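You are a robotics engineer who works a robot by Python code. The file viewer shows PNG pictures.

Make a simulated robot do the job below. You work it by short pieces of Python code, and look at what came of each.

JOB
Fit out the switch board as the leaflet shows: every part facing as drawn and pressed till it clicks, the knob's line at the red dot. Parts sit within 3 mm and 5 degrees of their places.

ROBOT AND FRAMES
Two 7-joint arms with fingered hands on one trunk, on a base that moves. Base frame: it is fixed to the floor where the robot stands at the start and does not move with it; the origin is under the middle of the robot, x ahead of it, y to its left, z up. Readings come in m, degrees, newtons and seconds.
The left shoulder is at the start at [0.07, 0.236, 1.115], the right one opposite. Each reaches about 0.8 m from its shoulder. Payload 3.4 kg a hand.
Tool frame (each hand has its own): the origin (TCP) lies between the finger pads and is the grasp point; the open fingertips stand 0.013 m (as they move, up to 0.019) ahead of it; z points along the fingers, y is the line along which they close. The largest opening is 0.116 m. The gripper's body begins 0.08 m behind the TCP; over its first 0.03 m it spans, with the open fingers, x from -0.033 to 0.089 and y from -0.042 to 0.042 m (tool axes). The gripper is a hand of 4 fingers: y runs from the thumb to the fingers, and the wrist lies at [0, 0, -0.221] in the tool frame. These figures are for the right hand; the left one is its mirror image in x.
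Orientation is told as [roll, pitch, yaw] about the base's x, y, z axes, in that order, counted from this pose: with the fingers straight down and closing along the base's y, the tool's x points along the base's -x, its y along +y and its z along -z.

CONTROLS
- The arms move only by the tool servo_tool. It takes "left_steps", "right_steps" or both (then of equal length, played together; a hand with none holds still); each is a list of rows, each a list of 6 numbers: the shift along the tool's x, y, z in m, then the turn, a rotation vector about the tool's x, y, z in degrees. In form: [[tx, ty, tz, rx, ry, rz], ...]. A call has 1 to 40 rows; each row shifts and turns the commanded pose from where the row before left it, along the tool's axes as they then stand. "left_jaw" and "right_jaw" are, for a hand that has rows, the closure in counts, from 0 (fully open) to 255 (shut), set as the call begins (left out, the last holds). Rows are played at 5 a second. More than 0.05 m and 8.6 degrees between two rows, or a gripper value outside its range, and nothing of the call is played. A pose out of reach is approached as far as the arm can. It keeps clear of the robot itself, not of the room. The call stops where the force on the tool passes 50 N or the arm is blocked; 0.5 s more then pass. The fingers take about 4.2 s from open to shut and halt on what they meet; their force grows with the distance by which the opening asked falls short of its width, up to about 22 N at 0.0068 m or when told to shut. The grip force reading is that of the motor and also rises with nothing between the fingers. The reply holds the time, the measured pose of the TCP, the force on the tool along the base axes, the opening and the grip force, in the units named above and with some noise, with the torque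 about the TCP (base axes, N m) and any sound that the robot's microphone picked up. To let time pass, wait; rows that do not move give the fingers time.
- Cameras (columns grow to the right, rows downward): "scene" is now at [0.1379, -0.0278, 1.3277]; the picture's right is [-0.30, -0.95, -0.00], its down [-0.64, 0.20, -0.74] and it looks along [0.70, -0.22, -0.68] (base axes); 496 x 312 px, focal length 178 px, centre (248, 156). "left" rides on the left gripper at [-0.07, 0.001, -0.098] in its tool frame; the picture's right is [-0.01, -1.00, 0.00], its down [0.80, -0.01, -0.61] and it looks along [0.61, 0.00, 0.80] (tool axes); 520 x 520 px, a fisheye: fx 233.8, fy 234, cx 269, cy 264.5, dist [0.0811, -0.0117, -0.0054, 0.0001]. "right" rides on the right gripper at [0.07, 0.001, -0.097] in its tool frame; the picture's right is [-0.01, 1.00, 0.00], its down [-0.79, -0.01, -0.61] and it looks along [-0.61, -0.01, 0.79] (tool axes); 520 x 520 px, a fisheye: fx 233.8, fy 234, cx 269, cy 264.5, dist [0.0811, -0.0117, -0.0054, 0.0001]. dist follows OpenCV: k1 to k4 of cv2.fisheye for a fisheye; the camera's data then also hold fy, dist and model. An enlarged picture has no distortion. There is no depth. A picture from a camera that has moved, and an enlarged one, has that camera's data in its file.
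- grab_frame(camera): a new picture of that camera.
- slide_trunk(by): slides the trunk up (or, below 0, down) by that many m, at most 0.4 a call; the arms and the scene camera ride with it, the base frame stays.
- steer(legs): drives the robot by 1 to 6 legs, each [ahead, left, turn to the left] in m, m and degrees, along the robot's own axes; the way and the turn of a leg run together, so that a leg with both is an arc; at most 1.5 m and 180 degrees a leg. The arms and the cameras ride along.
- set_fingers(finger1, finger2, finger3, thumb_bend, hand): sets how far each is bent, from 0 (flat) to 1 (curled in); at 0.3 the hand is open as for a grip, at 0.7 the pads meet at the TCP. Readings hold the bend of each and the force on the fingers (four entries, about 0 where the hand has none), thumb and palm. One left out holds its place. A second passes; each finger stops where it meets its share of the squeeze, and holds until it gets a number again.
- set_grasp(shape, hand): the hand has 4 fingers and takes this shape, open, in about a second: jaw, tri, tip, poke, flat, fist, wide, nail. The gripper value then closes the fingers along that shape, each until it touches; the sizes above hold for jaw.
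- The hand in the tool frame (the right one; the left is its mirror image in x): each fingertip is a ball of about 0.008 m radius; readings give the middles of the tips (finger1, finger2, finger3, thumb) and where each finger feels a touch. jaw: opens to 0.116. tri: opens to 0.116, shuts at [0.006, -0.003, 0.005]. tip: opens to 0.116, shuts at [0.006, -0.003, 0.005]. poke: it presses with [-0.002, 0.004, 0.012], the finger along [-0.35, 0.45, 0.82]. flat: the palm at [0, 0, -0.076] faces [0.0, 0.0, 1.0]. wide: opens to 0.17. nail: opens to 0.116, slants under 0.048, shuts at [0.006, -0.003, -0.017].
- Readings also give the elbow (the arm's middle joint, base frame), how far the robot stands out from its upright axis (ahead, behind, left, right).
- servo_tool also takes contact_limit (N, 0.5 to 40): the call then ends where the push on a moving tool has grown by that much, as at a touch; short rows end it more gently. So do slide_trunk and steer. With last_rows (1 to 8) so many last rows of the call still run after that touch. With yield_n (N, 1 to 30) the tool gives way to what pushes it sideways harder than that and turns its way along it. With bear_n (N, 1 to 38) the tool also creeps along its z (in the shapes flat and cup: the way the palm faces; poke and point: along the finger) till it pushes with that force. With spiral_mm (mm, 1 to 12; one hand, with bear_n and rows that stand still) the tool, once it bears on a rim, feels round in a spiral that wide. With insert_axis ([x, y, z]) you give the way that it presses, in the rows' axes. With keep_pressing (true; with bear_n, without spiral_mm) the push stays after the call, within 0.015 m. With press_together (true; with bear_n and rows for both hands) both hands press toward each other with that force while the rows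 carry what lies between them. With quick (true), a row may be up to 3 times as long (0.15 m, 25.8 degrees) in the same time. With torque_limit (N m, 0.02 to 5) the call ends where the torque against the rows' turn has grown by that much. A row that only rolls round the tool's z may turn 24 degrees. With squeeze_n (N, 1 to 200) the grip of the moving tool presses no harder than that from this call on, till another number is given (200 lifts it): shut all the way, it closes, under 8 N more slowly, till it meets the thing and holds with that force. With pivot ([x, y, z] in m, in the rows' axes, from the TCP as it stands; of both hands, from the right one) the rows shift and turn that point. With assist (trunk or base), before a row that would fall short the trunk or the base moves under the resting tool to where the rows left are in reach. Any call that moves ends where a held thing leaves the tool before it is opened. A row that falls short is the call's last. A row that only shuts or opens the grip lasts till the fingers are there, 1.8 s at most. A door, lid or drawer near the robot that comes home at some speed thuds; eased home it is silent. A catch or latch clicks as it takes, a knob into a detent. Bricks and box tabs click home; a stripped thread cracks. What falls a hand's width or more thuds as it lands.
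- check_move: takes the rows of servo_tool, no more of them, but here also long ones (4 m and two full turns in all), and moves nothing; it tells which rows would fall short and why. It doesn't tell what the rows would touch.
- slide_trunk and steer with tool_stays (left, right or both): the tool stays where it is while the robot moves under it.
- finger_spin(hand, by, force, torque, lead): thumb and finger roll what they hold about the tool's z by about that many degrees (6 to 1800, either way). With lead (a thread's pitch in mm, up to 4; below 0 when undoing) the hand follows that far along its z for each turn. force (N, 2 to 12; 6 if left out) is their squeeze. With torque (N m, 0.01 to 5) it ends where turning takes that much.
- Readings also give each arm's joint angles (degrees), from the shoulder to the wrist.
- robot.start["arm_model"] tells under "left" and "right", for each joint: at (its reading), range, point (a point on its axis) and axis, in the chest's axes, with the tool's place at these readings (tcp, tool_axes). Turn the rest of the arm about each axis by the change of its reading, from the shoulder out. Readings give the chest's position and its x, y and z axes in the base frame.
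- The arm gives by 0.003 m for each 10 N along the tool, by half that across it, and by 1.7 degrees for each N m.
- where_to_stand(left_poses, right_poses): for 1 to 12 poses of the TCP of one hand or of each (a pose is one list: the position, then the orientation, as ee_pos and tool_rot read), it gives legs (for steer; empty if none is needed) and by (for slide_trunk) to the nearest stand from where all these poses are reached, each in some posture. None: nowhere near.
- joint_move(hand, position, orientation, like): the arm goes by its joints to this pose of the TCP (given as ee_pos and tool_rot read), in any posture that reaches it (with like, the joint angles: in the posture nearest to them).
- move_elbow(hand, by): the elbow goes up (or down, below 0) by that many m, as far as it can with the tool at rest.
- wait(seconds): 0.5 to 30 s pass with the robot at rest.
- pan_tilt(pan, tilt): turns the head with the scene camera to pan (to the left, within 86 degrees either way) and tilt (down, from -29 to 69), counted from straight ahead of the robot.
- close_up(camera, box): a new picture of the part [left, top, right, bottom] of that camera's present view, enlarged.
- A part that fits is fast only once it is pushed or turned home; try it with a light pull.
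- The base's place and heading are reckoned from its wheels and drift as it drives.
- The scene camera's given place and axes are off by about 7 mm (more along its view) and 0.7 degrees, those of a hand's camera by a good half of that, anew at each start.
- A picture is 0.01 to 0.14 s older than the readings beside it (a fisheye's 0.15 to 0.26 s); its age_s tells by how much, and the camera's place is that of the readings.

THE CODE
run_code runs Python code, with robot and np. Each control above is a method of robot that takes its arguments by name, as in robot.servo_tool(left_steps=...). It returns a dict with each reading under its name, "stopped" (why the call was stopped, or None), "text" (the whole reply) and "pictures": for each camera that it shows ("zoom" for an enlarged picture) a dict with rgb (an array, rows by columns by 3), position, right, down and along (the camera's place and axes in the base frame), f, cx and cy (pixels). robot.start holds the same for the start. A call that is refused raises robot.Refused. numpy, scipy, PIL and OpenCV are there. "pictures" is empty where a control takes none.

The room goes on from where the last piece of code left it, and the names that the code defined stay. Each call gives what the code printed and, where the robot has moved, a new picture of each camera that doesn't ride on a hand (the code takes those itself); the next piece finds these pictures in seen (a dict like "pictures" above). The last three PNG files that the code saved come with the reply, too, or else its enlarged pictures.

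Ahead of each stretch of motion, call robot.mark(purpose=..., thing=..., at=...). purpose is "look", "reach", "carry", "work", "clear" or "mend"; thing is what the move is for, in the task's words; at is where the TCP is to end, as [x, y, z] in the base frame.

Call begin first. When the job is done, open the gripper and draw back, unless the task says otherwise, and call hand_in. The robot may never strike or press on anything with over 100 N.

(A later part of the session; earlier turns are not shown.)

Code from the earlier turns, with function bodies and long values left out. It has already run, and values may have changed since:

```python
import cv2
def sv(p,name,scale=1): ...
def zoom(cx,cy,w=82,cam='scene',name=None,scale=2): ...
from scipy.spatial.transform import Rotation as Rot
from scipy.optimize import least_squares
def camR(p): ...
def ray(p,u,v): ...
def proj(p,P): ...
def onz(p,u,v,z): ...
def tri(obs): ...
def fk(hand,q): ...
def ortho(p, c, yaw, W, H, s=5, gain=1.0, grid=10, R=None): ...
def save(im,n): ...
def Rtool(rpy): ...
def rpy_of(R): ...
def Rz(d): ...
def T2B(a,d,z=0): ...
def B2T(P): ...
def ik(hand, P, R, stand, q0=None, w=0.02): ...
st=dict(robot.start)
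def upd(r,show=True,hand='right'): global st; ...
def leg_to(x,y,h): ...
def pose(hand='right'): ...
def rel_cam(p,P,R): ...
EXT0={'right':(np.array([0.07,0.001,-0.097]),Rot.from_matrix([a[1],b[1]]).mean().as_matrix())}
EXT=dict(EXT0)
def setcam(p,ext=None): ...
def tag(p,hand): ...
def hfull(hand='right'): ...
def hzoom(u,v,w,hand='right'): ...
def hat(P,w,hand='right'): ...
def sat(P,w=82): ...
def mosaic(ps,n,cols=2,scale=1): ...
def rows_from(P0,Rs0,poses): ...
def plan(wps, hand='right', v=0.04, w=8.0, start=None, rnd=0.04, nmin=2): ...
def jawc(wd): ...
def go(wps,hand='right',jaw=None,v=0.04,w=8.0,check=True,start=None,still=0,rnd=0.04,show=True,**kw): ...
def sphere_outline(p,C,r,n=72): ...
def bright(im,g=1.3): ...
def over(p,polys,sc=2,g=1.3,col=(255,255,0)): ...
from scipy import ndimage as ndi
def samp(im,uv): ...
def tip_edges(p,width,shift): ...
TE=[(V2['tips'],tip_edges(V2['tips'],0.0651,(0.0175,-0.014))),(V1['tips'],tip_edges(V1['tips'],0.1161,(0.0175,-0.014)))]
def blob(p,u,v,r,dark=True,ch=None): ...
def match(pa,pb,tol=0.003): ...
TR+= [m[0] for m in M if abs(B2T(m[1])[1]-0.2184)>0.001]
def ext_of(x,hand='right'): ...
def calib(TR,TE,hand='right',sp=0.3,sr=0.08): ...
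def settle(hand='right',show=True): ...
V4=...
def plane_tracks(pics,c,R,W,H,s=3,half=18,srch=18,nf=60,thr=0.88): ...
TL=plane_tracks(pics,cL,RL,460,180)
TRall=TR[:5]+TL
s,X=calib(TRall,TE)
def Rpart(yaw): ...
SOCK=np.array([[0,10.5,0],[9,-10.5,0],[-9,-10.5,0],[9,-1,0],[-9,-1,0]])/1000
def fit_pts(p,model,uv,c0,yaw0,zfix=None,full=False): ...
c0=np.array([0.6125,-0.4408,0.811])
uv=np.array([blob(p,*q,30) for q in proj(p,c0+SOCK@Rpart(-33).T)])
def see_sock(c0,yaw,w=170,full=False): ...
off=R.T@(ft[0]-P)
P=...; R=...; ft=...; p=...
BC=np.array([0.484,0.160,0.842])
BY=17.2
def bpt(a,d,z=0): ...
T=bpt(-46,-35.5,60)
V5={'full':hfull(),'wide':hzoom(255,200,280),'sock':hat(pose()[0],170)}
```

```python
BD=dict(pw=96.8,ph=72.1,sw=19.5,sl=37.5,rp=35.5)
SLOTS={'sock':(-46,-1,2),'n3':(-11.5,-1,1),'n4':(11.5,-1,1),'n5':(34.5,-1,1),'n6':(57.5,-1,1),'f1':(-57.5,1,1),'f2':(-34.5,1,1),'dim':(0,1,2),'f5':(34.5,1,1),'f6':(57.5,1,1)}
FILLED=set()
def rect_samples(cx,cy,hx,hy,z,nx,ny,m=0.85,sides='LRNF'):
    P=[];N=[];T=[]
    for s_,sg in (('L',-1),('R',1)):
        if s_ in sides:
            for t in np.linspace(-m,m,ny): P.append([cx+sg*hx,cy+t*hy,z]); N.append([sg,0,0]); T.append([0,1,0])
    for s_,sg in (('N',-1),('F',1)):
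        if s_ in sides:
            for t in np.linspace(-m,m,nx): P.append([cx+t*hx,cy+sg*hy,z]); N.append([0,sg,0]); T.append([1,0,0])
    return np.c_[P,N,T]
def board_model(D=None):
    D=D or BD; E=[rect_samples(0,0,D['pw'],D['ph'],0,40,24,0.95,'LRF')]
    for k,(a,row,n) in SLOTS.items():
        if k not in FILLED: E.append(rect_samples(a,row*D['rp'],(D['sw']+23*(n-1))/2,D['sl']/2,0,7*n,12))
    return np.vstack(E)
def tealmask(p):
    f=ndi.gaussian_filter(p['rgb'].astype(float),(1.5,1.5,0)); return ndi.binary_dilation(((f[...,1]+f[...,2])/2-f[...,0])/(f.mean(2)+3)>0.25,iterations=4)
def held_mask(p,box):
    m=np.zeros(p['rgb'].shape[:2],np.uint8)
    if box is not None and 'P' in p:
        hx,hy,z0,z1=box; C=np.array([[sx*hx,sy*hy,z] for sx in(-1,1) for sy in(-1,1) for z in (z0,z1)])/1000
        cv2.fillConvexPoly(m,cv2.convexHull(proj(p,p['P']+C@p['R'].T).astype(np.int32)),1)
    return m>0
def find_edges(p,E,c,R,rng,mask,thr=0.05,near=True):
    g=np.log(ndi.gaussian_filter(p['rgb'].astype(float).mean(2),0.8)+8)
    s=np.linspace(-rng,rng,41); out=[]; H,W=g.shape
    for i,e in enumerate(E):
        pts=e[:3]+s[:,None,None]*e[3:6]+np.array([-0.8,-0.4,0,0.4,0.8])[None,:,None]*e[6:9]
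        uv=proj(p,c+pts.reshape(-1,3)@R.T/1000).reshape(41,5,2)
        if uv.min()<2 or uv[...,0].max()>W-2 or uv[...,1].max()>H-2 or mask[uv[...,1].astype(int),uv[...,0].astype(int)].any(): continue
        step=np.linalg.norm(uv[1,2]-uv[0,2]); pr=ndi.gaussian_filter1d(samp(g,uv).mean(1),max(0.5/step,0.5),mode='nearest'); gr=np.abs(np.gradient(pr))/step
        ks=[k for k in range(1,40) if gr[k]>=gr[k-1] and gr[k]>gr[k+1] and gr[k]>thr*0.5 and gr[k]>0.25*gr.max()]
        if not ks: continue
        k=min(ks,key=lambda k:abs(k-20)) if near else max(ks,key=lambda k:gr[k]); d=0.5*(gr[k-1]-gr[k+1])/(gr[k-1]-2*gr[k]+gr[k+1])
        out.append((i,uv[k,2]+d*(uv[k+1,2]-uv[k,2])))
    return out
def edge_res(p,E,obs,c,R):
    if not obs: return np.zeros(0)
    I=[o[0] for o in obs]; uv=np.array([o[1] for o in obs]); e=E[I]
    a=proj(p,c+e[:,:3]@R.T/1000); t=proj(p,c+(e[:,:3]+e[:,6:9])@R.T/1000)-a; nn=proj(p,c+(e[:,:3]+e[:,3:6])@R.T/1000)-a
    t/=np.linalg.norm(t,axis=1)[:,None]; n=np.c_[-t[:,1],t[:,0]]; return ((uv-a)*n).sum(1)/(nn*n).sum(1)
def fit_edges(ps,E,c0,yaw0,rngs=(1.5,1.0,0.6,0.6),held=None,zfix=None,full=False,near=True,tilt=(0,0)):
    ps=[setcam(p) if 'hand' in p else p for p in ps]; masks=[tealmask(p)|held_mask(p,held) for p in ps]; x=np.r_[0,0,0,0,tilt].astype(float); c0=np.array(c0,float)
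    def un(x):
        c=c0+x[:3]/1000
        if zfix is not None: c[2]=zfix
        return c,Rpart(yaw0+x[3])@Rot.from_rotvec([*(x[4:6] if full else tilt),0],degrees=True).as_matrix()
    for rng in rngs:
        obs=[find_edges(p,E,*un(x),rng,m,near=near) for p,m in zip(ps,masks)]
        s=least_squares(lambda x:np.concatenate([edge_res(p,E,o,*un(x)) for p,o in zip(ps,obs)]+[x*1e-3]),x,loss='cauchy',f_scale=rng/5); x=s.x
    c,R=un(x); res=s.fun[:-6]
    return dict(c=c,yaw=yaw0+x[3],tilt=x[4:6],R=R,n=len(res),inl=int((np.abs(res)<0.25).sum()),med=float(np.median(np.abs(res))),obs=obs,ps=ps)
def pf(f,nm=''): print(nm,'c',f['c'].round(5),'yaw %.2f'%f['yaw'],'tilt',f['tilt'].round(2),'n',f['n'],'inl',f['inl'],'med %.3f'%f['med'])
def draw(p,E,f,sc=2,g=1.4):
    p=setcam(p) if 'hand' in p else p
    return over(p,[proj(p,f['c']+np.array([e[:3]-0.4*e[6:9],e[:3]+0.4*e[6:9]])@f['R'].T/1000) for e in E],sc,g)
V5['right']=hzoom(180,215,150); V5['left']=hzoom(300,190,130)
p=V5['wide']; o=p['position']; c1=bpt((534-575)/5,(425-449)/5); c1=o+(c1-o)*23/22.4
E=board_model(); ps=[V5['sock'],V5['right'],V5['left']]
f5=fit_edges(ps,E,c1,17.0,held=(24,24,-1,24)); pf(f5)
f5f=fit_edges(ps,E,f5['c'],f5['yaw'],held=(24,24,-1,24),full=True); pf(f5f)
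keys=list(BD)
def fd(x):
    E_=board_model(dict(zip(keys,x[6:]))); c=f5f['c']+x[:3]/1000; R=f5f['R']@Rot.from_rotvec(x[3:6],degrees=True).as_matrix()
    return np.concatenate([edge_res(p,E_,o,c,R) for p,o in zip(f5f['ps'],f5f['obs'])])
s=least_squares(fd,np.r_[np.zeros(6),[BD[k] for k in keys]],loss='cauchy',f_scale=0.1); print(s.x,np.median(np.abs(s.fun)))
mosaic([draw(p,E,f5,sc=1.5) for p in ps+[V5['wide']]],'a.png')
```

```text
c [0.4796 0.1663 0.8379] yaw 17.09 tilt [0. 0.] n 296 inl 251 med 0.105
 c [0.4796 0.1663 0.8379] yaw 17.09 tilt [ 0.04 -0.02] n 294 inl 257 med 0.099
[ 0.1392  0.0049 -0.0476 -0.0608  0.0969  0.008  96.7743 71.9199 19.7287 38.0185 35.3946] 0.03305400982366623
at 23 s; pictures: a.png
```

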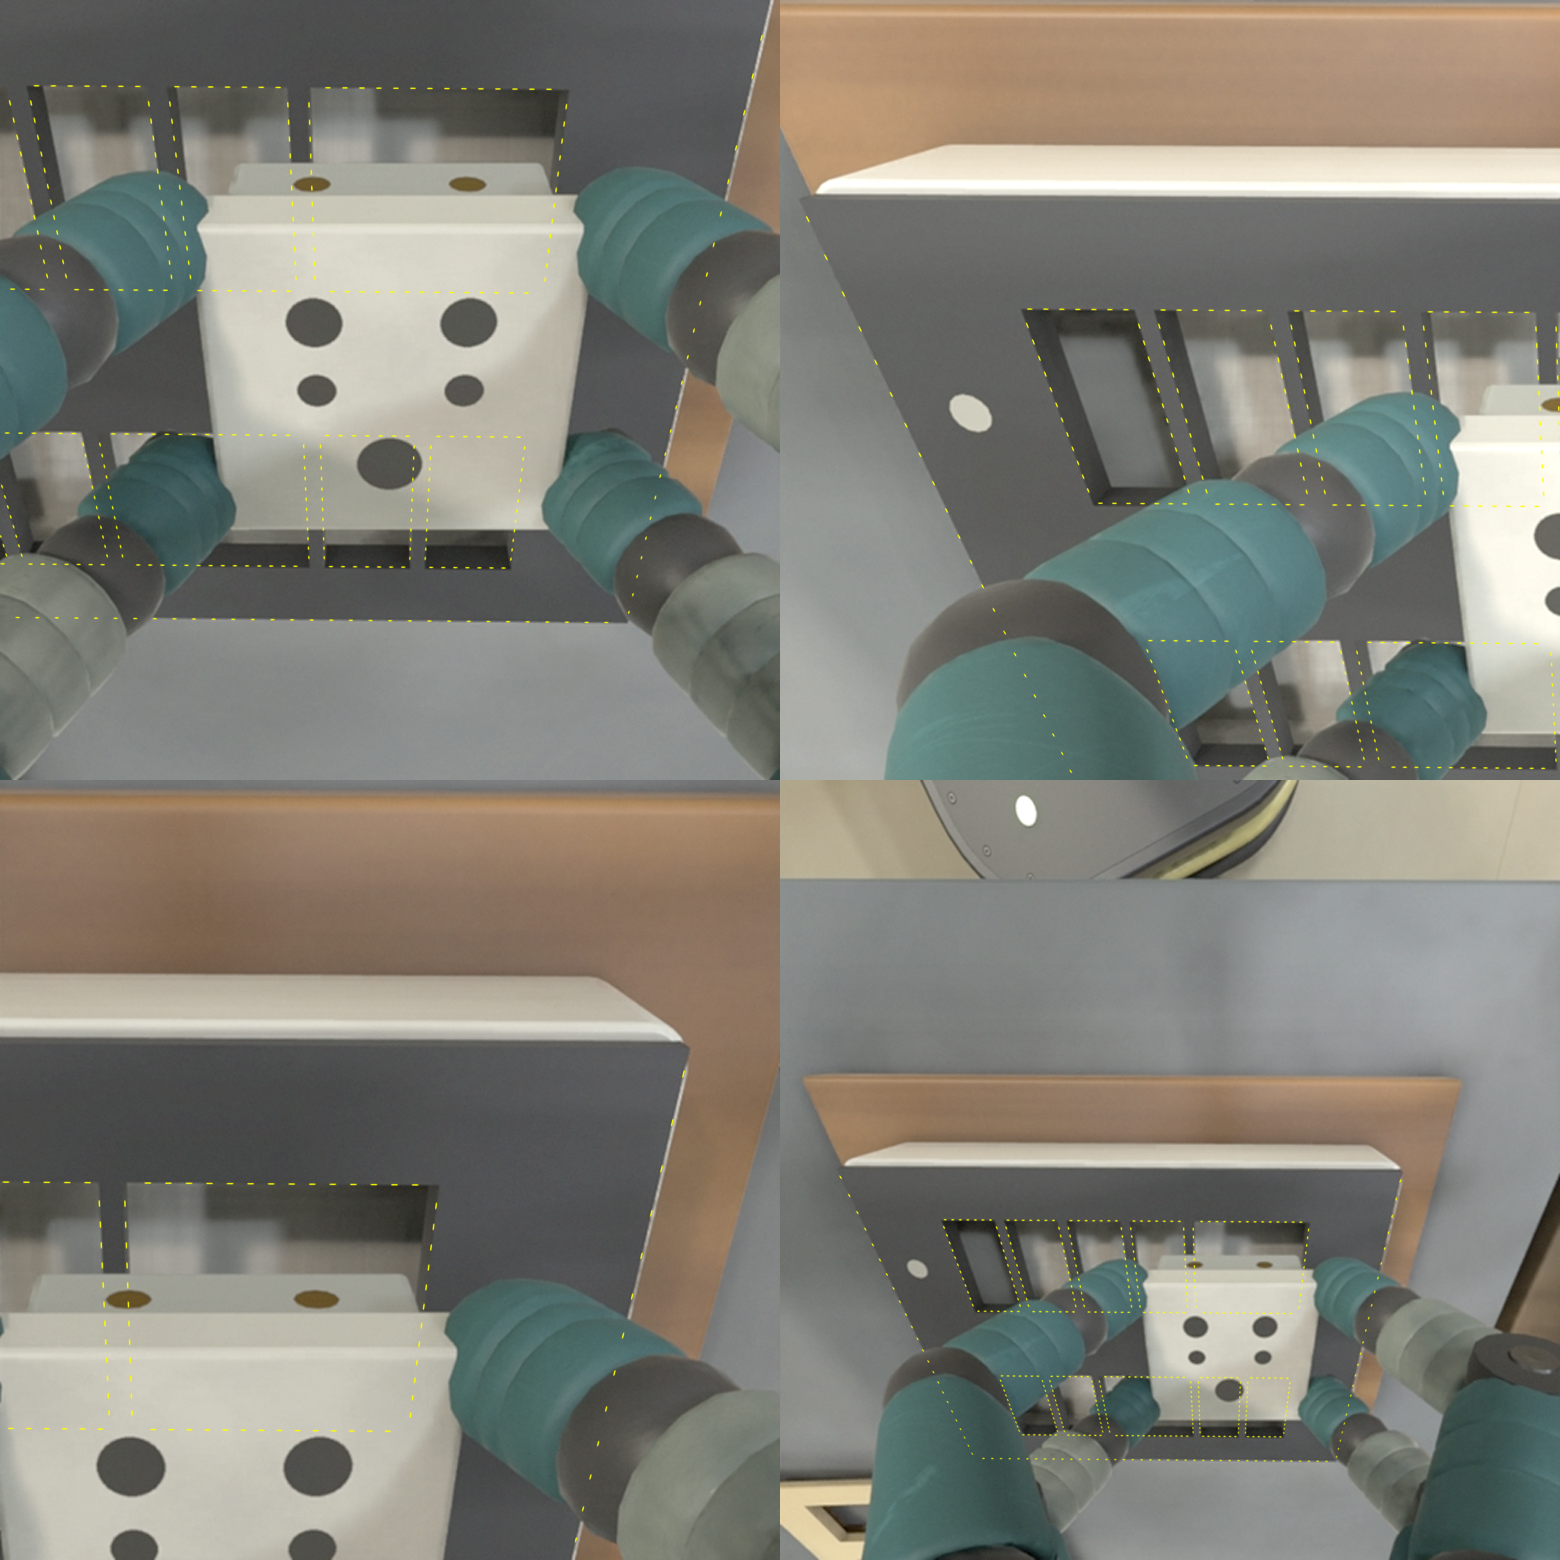

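```python
BD.update(pw=96.8,ph=71.95,sw=19.73,sl=38.0,rp=35.42)
E=board_model(); f5=fit_edges(ps,E,f5['c'],f5['yaw'],held=(24,24,-1,24)); pf(f5); BC=f5['c']; BY=f5['yaw']
def part_model(n,body=True):
    hx=(23*n-1)/2; E=[rect_samples(0,0,hx-0.1,22.4,-0.2,8*n,16,0.85,'LRF'),rect_samples(0,0,hx,22.5,-8,8*n,0,0.75,'N')]
    if body: E.append(rect_samples(0,0,hx-1.5,18.5,-29,8*n,0,0.75,'N'))
    return np.vstack(E)
p,ft=see_sock(pose()[0],17.2,full=True); print(ft)
Es=part_model(2); fs=fit_edges([p],Es,ft[0],ft[1],rngs=(1,0.6,0.6),full=True); pf(fs)
Rh=Rpart(ft[1])@Rot.from_rotvec([*ft[2],0],degrees=True).as_matrix()
ob=find_edges(p,Es,ft[0],Rh,1,tealmask(p)); print(np.c_[[o[0] for o in ob],edge_res(p,Es,ob,ft[0],Rh)][::4].T)
def aim(cp,Rp,slot,ztop,hand='right'):
    # tool pose that puts the part's top middle ztop mm over the plate at the slot
    P,R=pose(hand); a,row,n=SLOTS[slot]; dR=Rpart(BY)@Rp.T
    return bpt(a,row*BD['rp'],ztop)+dR@(P-cp),rpy_of(dR@R)
def relslot(cp,Rp,slot):
    a,row,n=SLOTS[slot]; o=bpt(a,row*BD['rp']); Rb=Rpart(BY)
    print('   part top',(Rb.T@(cp-o)*1000).round(2),'foot',(Rb.T@(cp-0.029*Rp[:,2]-o)*1000).round(2),'rot',Rot.from_matrix(Rb.T@Rp).as_rotvec(degrees=True).round(2))
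relslot(ft[0],Rh,'sock'); relslot(fs['c'],fs['R'],'sock')
Tg=aim(ft[0],Rh,'sock',32.5); print(Tg)
r=go([Tg],v=0.015); settle()
V6={'sock':hat(pose()[0],170),'right':hzoom(165,235,150),'left':hzoom(320,215,150)}
f6=fit_edges(list(V6.values()),E,BC,BY,held=(24,24,-1,24)); pf(f6)
BC=f6['c']; BY=f6['yaw']
p,ft=see_sock(pose()[0],17.2,full=True); Rh=Rpart(ft[1])@Rot.from_rotvec([*ft[2],0],degrees=True).as_matrix(); relslot(ft[0],Rh,'sock')
V6['near']=hat(bpt(-46,-54,0),110)
mosaic([draw(p,E,f6,sc=1.5) for p in V6.values()],'a.png'); sv(sat(bpt(-46,-35,10),60),'b.png',2)
```

```text
c [0.4798 0.1663 0.8378] yaw 17.08 tilt [0. 0.] n 296 inl 279 med 0.060
(array([0.4332, 0.1917, 0.9017]), np.float64(17.319858021488137), array([-0.0718, -0.4369]), np.float64(0.10889153625152291))
 c [0.4335 0.1916 0.9009] yaw 17.54 tilt [0.84 0.  ] n 60 inl 50 med 0.030
[[ 3.      7.     20.     24.     34.     38.     42.     46.     50.     54.     58.     62.     66.     70.     76.    ]
 [ 0.0692  0.0683  0.0245 -0.0204 -0.2219 -0.3273 -0.3749 -0.3605  0.2291  0.2296  0.2168  0.2072 -0.1739 -0.2211 -0.2026]]
   part top [ 8.04 -1.58 63.87] foot [ 8.26 -1.61 34.88] rot [-0.07 -0.44  0.24]
   part top [ 8.22 -1.42 63.01] foot [ 8.22 -1.   34.02] rot [0.84 0.   0.47]
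(array([0.4326, 0.1995, 0.87  ]), array([ 0.3362,  0.0246, 17.5602]))
t 24.5 stopped None | {'right_touch': [[0.0188, 0.0229, 0.0048], [-0.0191, 0.0226, 0.0046], [-0.0192, -0.022, 0.0037], [0.0192, -0.0218, 0.0043]], "right joints allow a turn about the tool's z of": [180.0, -170.0]}
   ee_pos=[0.431, 0.2027, 0.8691] tool_rot=[0.2, -0.1, 17.8] contact_force=[-0.9, 0.4, -0.7] width=0.0401 grasp_force=14.9 finger forces=[13.7, 13.7, 14.5, 0.0, 13.0, 0.1] joint angles=[79.4, 13.4, -81.1, 84.6, 78.9, -95.0, -1.1] elbow=[0.4917, -0.0996, 1.0695] base [0.059, -0.0807, 36.6] chest [0.0583, -0.0822, 1.1161]
   rows 5 err mm [-1.6  3.2 -0.9]
   settled t 25.0 [0.4314, 0.2025, 0.8694] [0.2, -0.1, 17.8] moved [ 0.4 -0.2  0.3] F [-0.61, 0.29, -0.08] w 0.0401 {}
 c [0.4794 0.1648 0.8378] yaw 17.06 tilt [0. 0.] n 163 inl 134 med 0.058
   part top [-4.48  0.47 31.88] foot [-4.4   0.54  2.88] rot [ 0.13 -0.15  0.25]
at 25 s; pictures: scene, a.png, b.png
```

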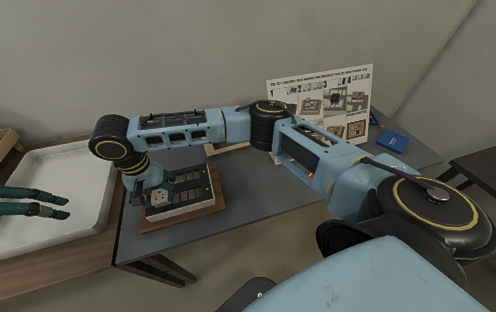

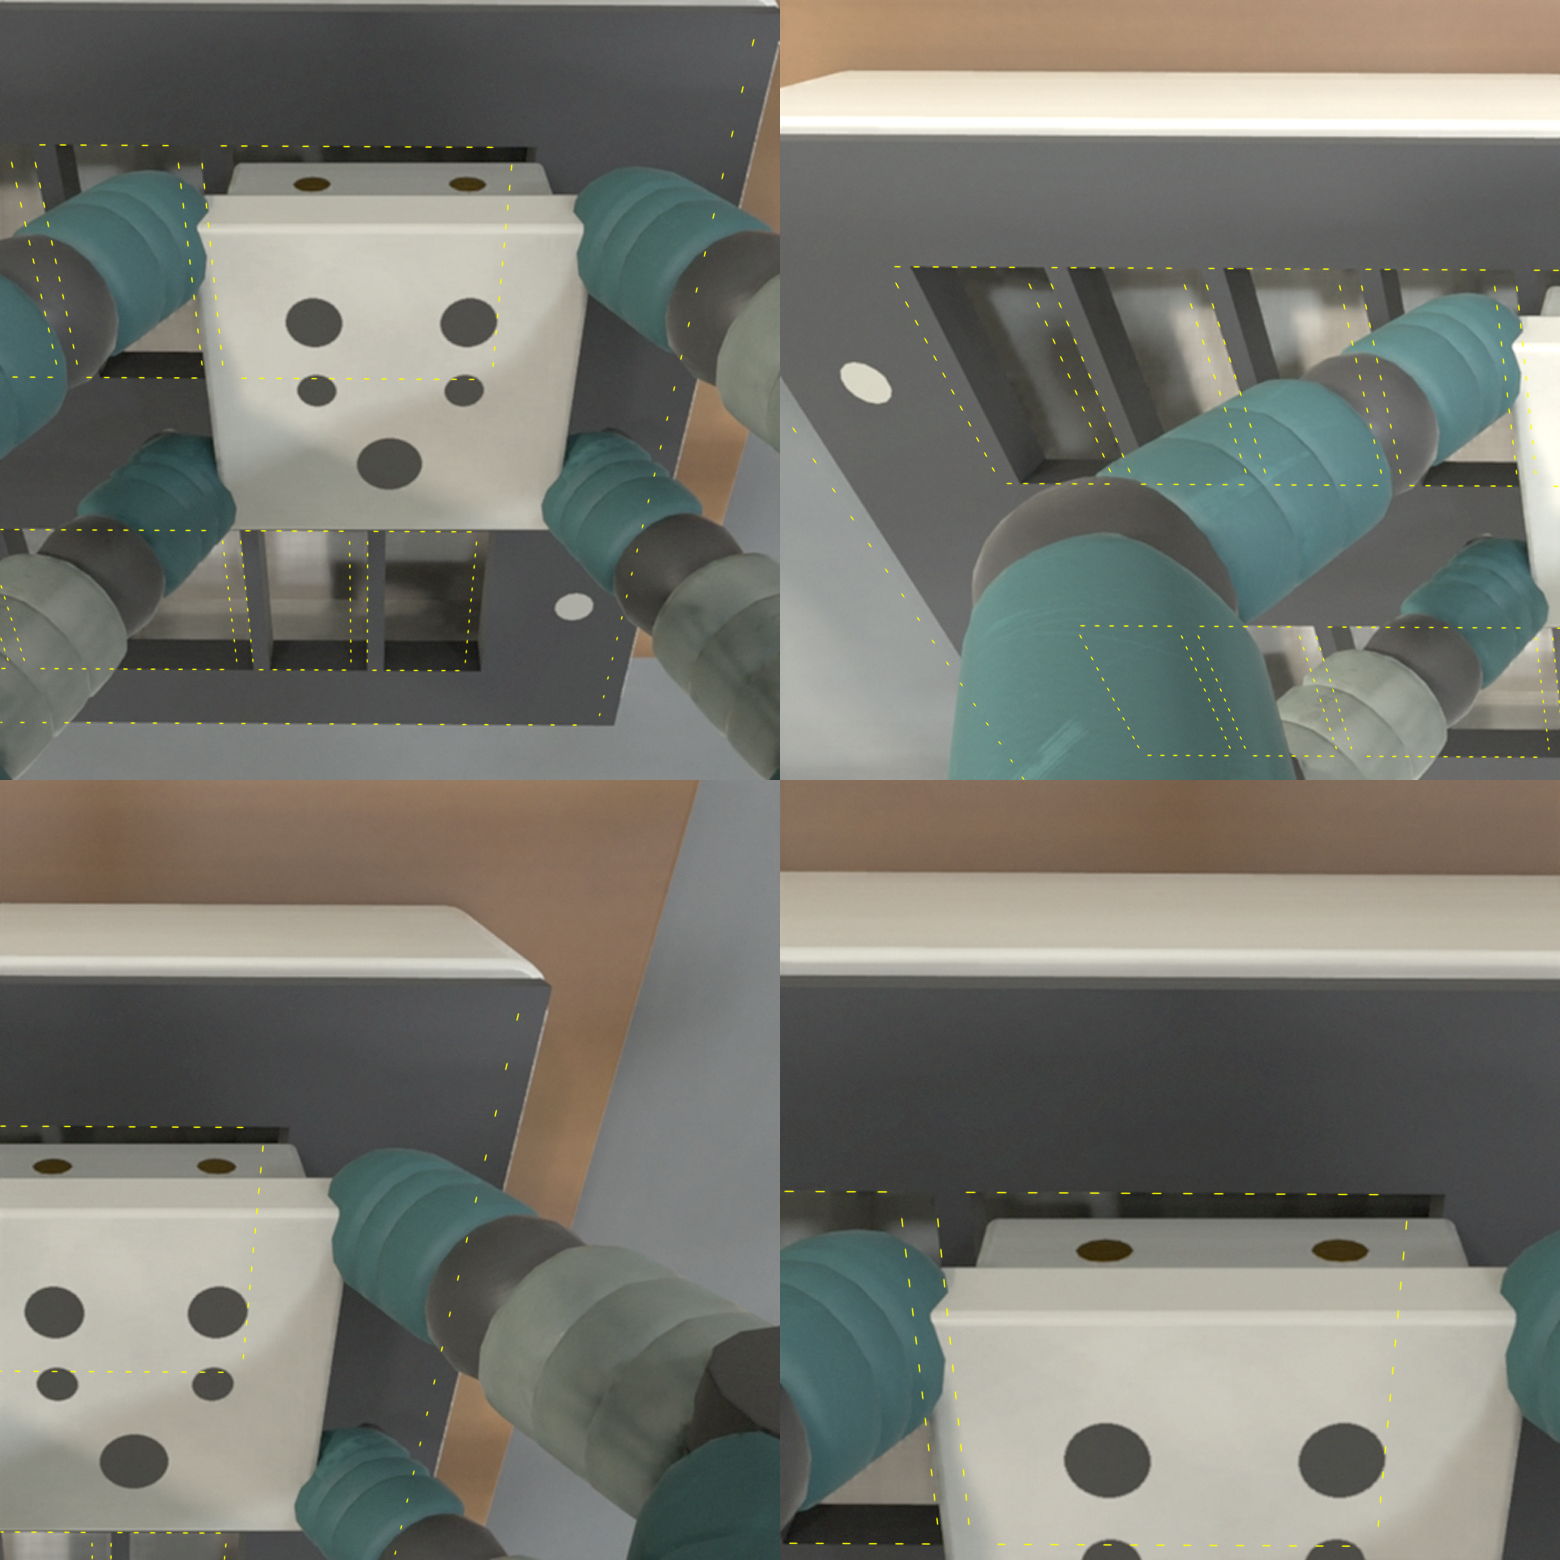

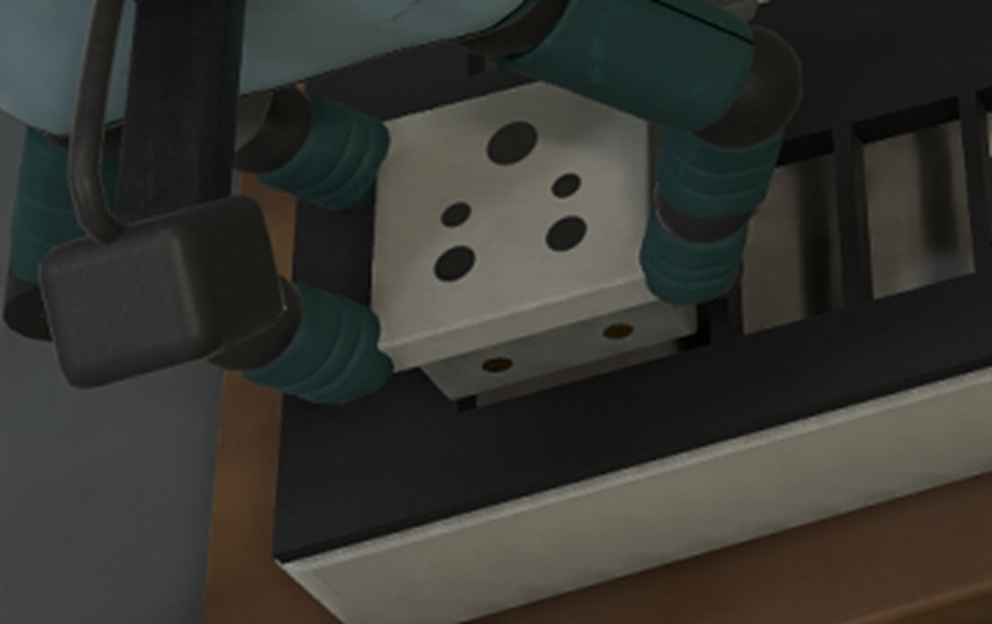

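```python
def coarse(ps,E,c0,yaw0,held=None,rng=7,step=0.4,yaws=(0,),zs=(0,)):
    ps=[setcam(p) if 'hand' in p else p for p in ps]; best=None; n=int(rng/step)
    W=2*(np.abs(E[:,0]).max()+rng+3); H=2*(np.abs(E[:,1]).max()+rng+3); s=1/step; W=round(W*s)/s+1e-6; H=round(H*s)/s+1e-6
    pp=[]
    for p in ps:
        q=dict(p); im=cv2.GaussianBlur(p['rgb'],(0,0),0.8); q['rgb']=im; m=dict(p); m['rgb']=np.repeat((~(tealmask(p)|held_mask(p,held)))[...,None],3,2).astype(np.uint8)*255; pp.append((q,m))
    for dz in zs:
      for dy in yaws:
        S=np.zeros((2*n+1,2*n+1)); c=np.array(c0,float)+[0,0,dz/1000]
        for z in np.unique(E[:,2]):
            Ez=E[E[:,2]==z]
            for q,m in pp:
                g=np.log(ortho(q,c+[0,0,z/1000],yaw0+dy,W,H,s=s,grid=0).astype(float).mean(2)+8); ok=ndi.minimum_filter(ortho(m,c+[0,0,z/1000],yaw0+dy,W,H,s=s,grid=0)[...,0]>250,5)
                gy,gx=[np.minimum(np.abs(a),0.08)*ok for a in np.gradient(g)]
                for e in Ez:
                    x=int((e[0]+W/2)*s); y=int((H/2-e[1])*s); S+=(abs(e[3])*gx[y-n:y+n+1,x-n:x+n+1]+abs(e[4])*gy[y-n:y+n+1,x-n:x+n+1])
        b,a=np.unravel_index(S.argmax(),S.shape)
        if best is None or S.max()>best[0]: best=(S.max(),c+Rpart(yaw0+dy)@np.array([(a-n)*step,-(b-n)*step,0])/1000,yaw0+dy)
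    return best[1],best[2]
def fit_board(ps,held=None,**kw):
    global BC,BY
    E=board_model(); c,y=coarse(ps,E,BC,BY,held,**kw); f=fit_edges(ps,E,c,y,held=held,rngs=(1.2,0.8,0.6,0.6)); pf(f,'board'); BC=f['c']; BY=f['yaw']; return f
f6=fit_board(list(V6.values()),held=(24,24,-1,24)); relslot(ft[0],Rh,'sock')
def cmd_pos(hand='right',n=10):
    rs=np.random.RandomState(0); P,R=pose(hand); out=[]
    for i in range(n):
        d=(rs.rand(3)-0.5)*0.002; c=robot.check_move(**{hand+'_steps':[[*map(float,d),0,0,0]]})
        out.append(np.mean(c[hand+' fingertips at the last pose, as now bent (base frame)'],0)-R@(d+np.mean(st[hand+'_fingertips'],0)))
    return np.mean(out,0)
print(cmd_pos(),pose()[0],Tg[0])
for V in (V4,V5,V6):
    p=list(V.values())[0]; print(p['t'],p['P'],p['raw'][0]-p['R']@EXT0['right'][0]-p['P'])
mosaic([draw(p,E,f6,sc=1.5) for p in (V6['sock'],V6['near'])],'a.png')
```

```text
board c [0.4785 0.168  0.8378] yaw 17.06 tilt [0. 0.] n 238 inl 218 med 0.067
   part top [-1.22  0.4  31.95] foot [-1.14  0.47  2.95] rot [ 0.13 -0.15  0.25]
[0.4328 0.2018 0.8691] [0.4314 0.2025 0.8694] [0.4326 0.1995 0.87  ]
14.5 [ 0.6133 -0.4421  0.8446] [ 0.0008 -0.0004 -0.0007]
23.0 [0.4335 0.1914 0.9014] [ 0.0004  0.0018 -0.001 ]
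25.0 [0.4314 0.2025 0.8694] [ 0.0029  0.0004 -0.0003]
at 25 s; pictures: scene, a.png
```

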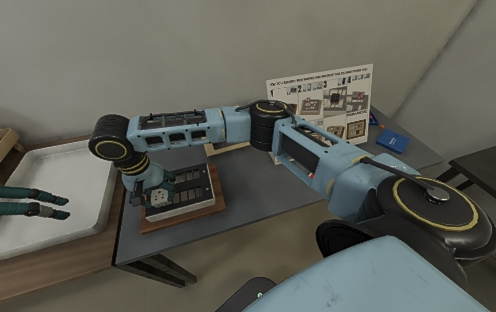

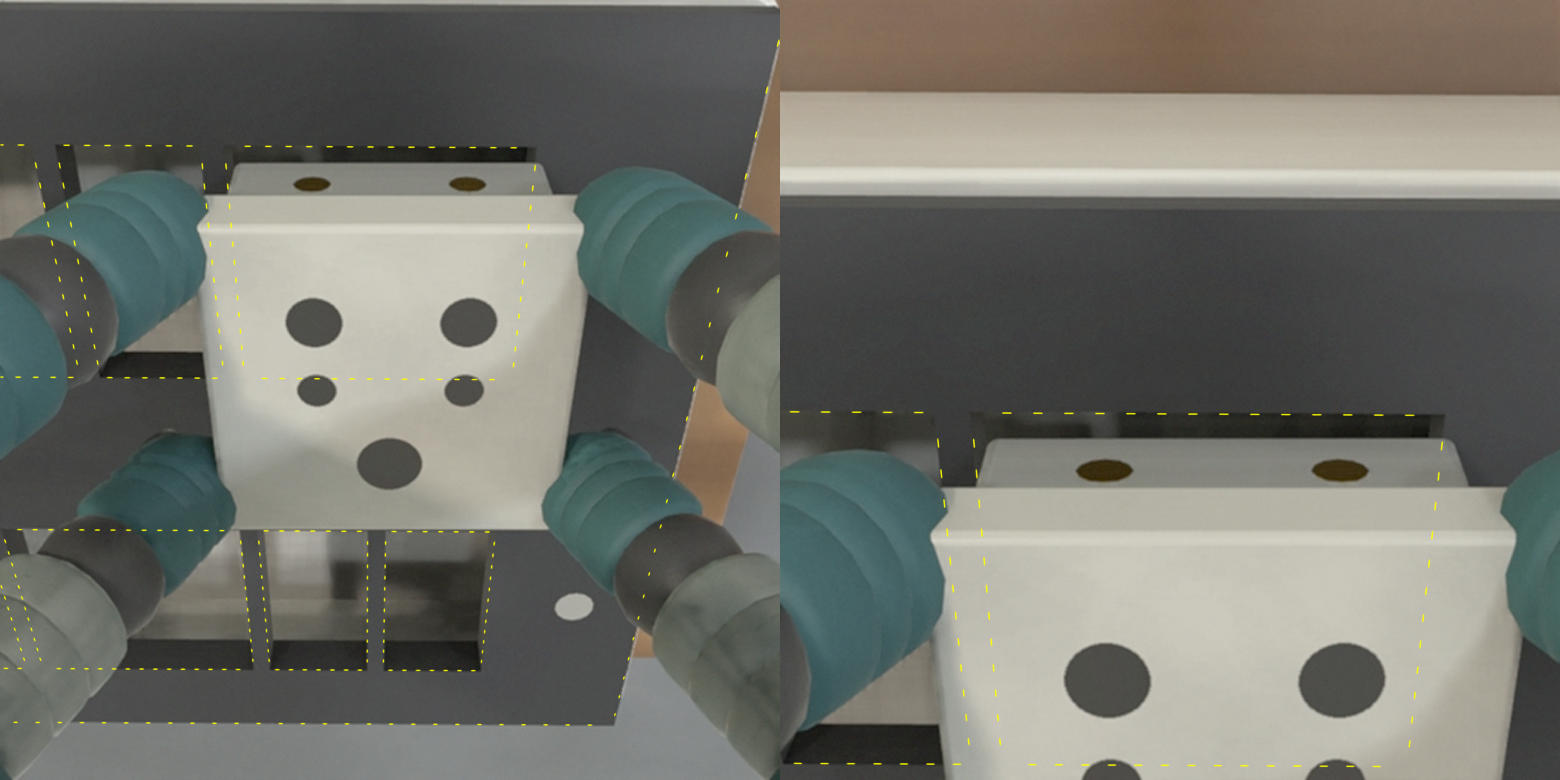

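```python
def brows(ds,hand='right',rot=None):
    # rows from shifts (mm) in the board's axes (a right, d away, up)
    P,R=pose(hand); rows=[[*map(float,R.T@Rpart(BY)@np.array(d)/1000),0.,0.,0.] for d in ds]
    if rot is not None: rows[0][3:]=map(float,R.T@Rpart(BY)@np.array(rot))
    return rows
def look_board(held,hand='right',**kw):
    V={'mid':hzoom(270,255,170,hand),'right':hzoom(165,245,150,hand),'left':hzoom(370,245,150,hand)}
    return V,fit_board(list(V.values()),held=held,**kw)
r=upd(robot.servo_tool(right_steps=brows([(1.2,-0.4,-1.2),(0,0,0),(0,0,0)],rot=(0,0,-0.25))))
V7,f7=look_board((24,24,-1,24))
p,ft=see_sock(pose()[0],17.2,full=True); Rh=Rpart(ft[1])@Rot.from_rotvec([*ft[2],0],degrees=True).as_matrix(); relslot(ft[0],Rh,'sock')
save(draw(hat(bpt(-46,-54,0),110),E,f7),'a.png')
```

```text
t 25.7 stopped None | {'left_mean force': [-0.06, -0.28, 0.0], 'right_mean force': [0.12, -0.15, -0.19], 'right_touch': [[0.0194, 0.0224, 0.0047], [-0.0189, 0.0232, 0.0042], [-0.0193, -0.0226, 0.0034], [0.0184, -0.0218, 0.0044]], "right joints allow a turn about the tool's z of": [180.0, -170.0]}
   ee_pos=[0.4342, 0.1993, 0.8683] tool_rot=[0.2, 0.0, 17.4] contact_force=[-0.5, 0.0, 0.0] width=0.0401 grasp_force=14.6 finger forces=[13.7, 13.8, 14.5, 0.0, 12.9, 0.0] joint angles=[79.2, 13.8, -81.1, 85.1, 78.8, -95.0, -0.6] elbow=[0.4903, -0.104, 1.0678] base [0.059, -0.0807, 36.6] chest [0.0584, -0.0823, 1.1161]
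board c [0.4806 0.1658 0.8378] yaw 16.80 tilt [0. 0.] n 250 inl 229 med 0.067
   part top [ 0.14  0.55 30.78] foot [0.22 0.57 1.78] rot [ 0.04 -0.15  0.11]
at 26 s; pictures: scene, a.png
```

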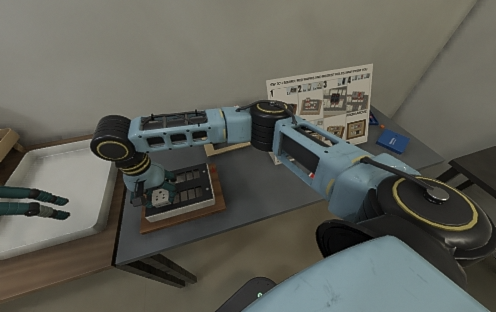

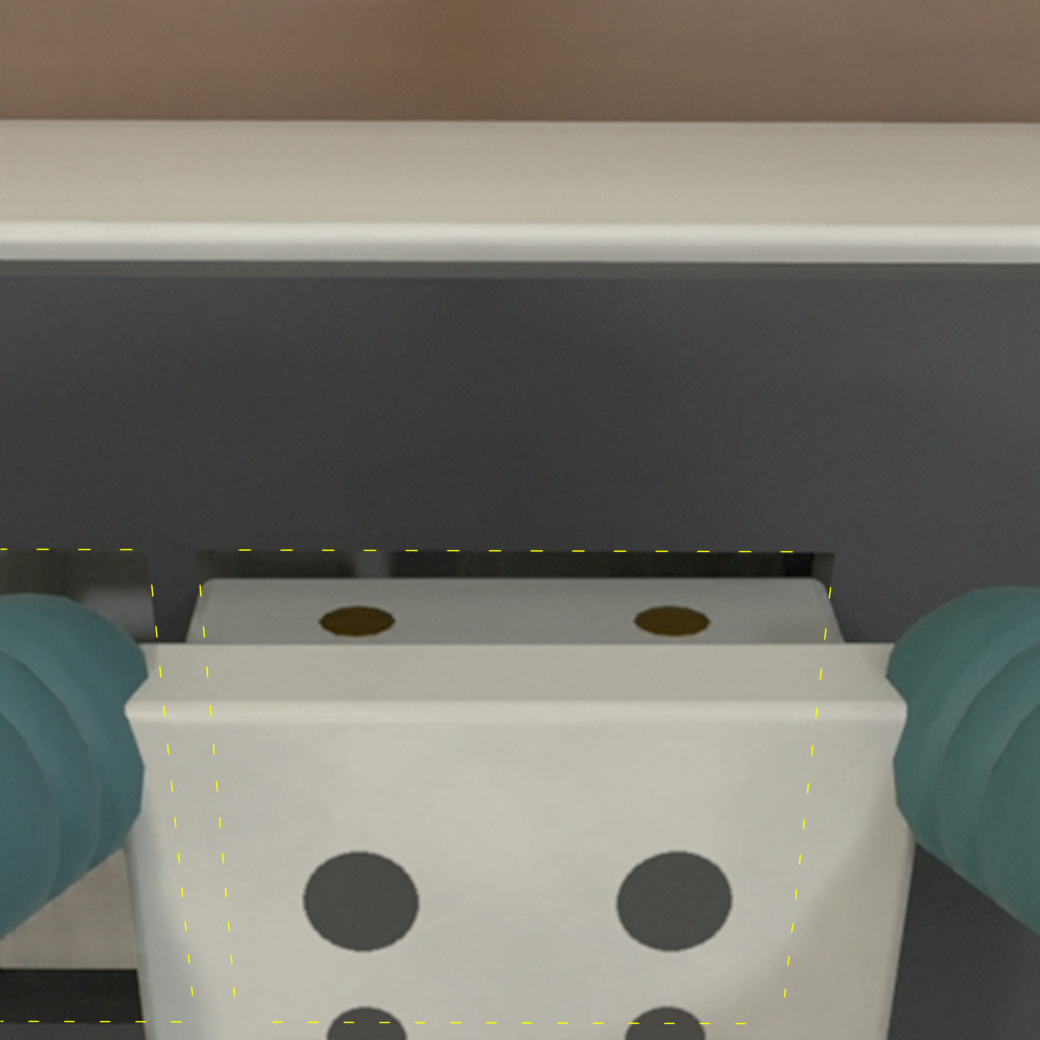

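```python
r=upd(robot.servo_tool(right_steps=brows([(-0.2,-0.5,-0.6),(0,0,-1.5),(0,0,-2)]+[(0,0,-2.5)]*6,),contact_limit=4))
V8,f8=look_board((24,24,-1,24))
p,ft=see_sock(pose()[0],17.2,full=True); Rh=Rpart(ft[1])@Rot.from_rotvec([*ft[2],0],degrees=True).as_matrix(); relslot(ft[0],Rh,'sock')
save(draw(V8['mid'],E,f8),'a.png'); sv(sat(bpt(-46,-35,10),60),'b.png',2)
```

```text
t 28.2 stopped stopped in row 9 (right hand): the force on the tool changed by as much as was asked; the commanded pose now lies on the row's line, as far along as the tool got | {'right_touch': [[0.0184, 0.0232, 0.0035], [-0.0184, 0.0233, 0.0045], [-0.0186, -0.0215, 0.0041], [0.0189, -0.022, 0.0044]], "right joints allow a turn about the tool's z of": [180.0, -170.0], 'stopped in row 9 (right hand)': "the force on the tool changed by as much as was asked; the commanded pose now lies on the row's line, as far along as the tool got"}
   ee_pos=[0.4313, 0.1996, 0.8531] tool_rot=[0.1, 0.0, 17.4] contact_force=[-2.0, 0.2, -0.4] width=0.0401 grasp_force=14.9 finger forces=[13.9, 13.8, 14.6, 0.0, 13.3, 0.0] joint angles=[77.7, 13.5, -82.0, 84.4, 77.5, -93.6, -0.9] elbow=[0.4901, -0.1026, 1.0589] base [0.059, -0.0807, 36.6] chest [0.0581, -0.0824, 1.116]
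board c [0.4788 0.1661 0.8391] yaw 17.05 tilt [0. 0.] n 215 inl 186 med 0.083
   part top [-0.2  -0.37 14.3 ] foot [ -0.13  -0.37 -14.7 ] rot [ 0.01 -0.15  0.04]
at 28 s; pictures: scene, a.png, b.png
```

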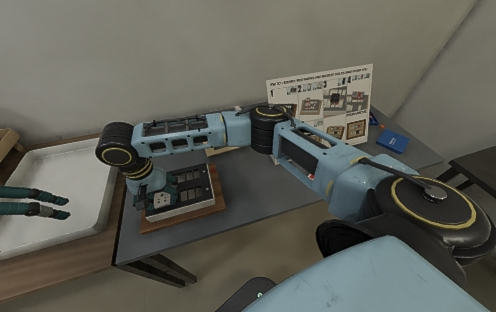

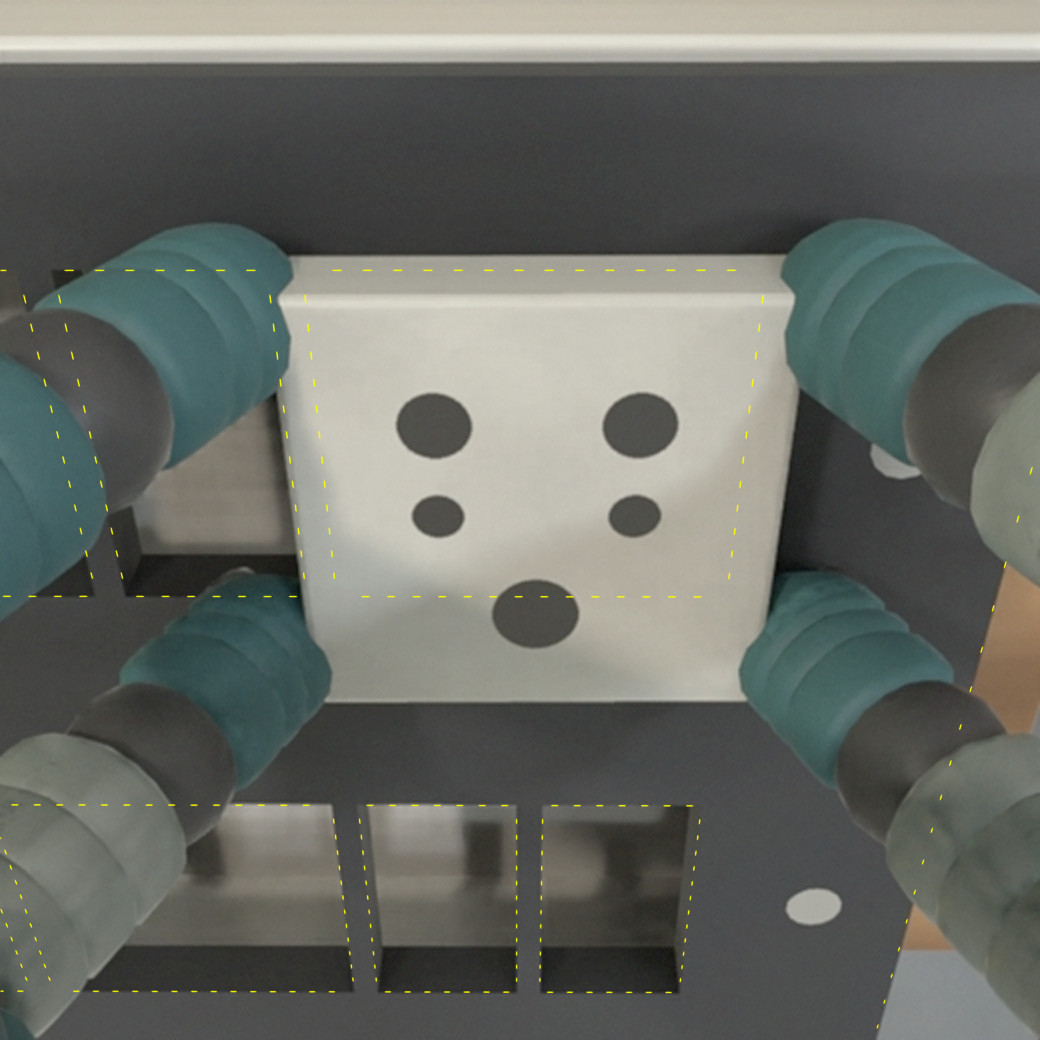

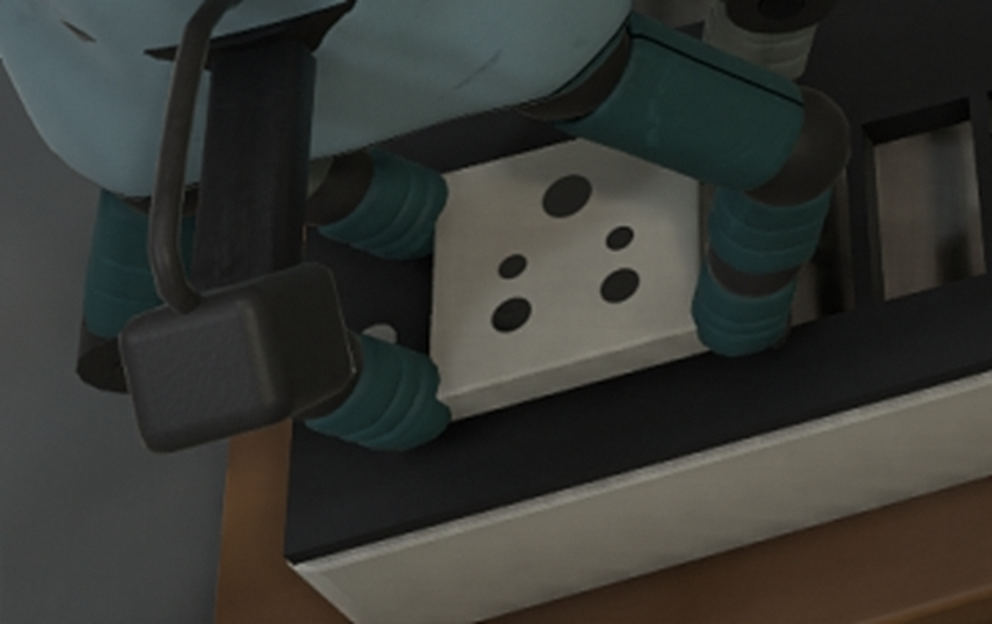

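```python
robot.mark(purpose='work',thing='socket',at=list(bpt(-46,-35.4,21)))
r=upd(robot.servo_tool(right_steps=[[0]*6],right_jaw=jawc(0.051)))
r=upd(robot.servo_tool(right_steps=brows([(0,0,6),(0,0.4,7),(0,0,4)])))
r=upd(robot.servo_tool(right_steps=[[0]*6],right_jaw=255))
V9,f9=look_board(None)
save(draw(V9['mid'],E,f9),'a.png'); sv(sat(bpt(-46,-35,10),60),'b.png',2)
c,y=coarse([V9['mid']],part_model(2,False),bpt(-46,-35.4,12),BY,rng=2,zs=(-3,-2,-1,0,1,2))
fs=fit_edges([V9['mid']],part_model(2,False),c,y,rngs=(1,0.6,0.6)); pf(fs); relslot(fs['c'],fs['R'],'sock'); print(st['right_fingertips'])
```

```text
t 29.3 stopped None | {'left_mean force': [0.02, -0.2, -0.05], 'right_mean force': [-0.71, -0.17, 0.58], 'right_touch': [None, None, [-0.0213, -0.0357, 0.0138], [0.0225, -0.0364, 0.0131]], "right joints allow a turn about the tool's z of": [180.0, -170.0]}
   ee_pos=[0.4317, 0.1999, 0.8531] tool_rot=[0.2, 0.0, 17.3] contact_force=[0.6, -0.4, 0.9] width=0.0491 grasp_force=0.1 finger forces=[0.3, 0.2, 0.5, 0.1, 0.5, 0.0] joint angles=[77.7, 13.5, -82.0, 84.4, 77.4, -93.6, -0.9] elbow=[0.4901, -0.1026, 1.0589] base [0.0591, -0.0807, 36.6] chest [0.0582, -0.0823, 1.1161]
t 30.5 stopped None | {"right joints allow a turn about the tool's z of": [180.0, -170.0]}
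   ee_pos=[0.4335, 0.2001, 0.8697] tool_rot=[0.2, 0.0, 17.3] contact_force=[0.6, -0.2, 0.1] width=0.0506 grasp_force=0.1 finger forces=[0.0, 0.1, 0.0, 0.0, 0.1, 0.0] joint angles=[79.0, 13.7, -80.7, 85.1, 78.5, -95.4, -0.6] elbow=[0.4936, -0.1003, 1.0713] base [0.059, -0.0807, 36.6] chest [0.0583, -0.0823, 1.1161]
t 33.0 stopped None | {'left_mean force': [-0.21, 0.03, 0.01], 'right_mean force': [-0.02, -0.1, -0.01], "right joints allow a turn about the tool's z of": [180.0, -170.0]}
   ee_pos=[0.4335, 0.2005, 0.8697] tool_rot=[0.2, 0.0, 17.3] contact_force=[-0.1, 0.8, -0.1] width=0.0 grasp_force=2.6 finger forces=[0.0, 0.1, 0.1, 0.0, 0.0, 0.0] joint angles=[79.0, 13.6, -80.7, 84.9, 78.5, -95.4, -0.6] elbow=[0.4936, -0.1003, 1.0713] base [0.059, -0.0807, 36.6] chest [0.0583, -0.0822, 1.1161]
board c [0.4803 0.1673 0.8385] yaw 17.05 tilt [0. 0.] n 279 inl 244 med 0.093
 c [0.4318 0.2007 0.8513] yaw 17.32 tilt [0. 0.] n 31 inl 29 med 0.021
   part top [-0.16 -1.2  12.81] foot [ -0.16  -1.2  -16.19] rot [0.   0.   0.28]
[[0.0193, 0.0063, 0.004], [-0.019, 0.007, 0.0048], [-0.0188, -0.0025, 0.0046], [0.0192, -0.0041, 0.0042]]
at 33 s; pictures: scene, a.png, b.png
```

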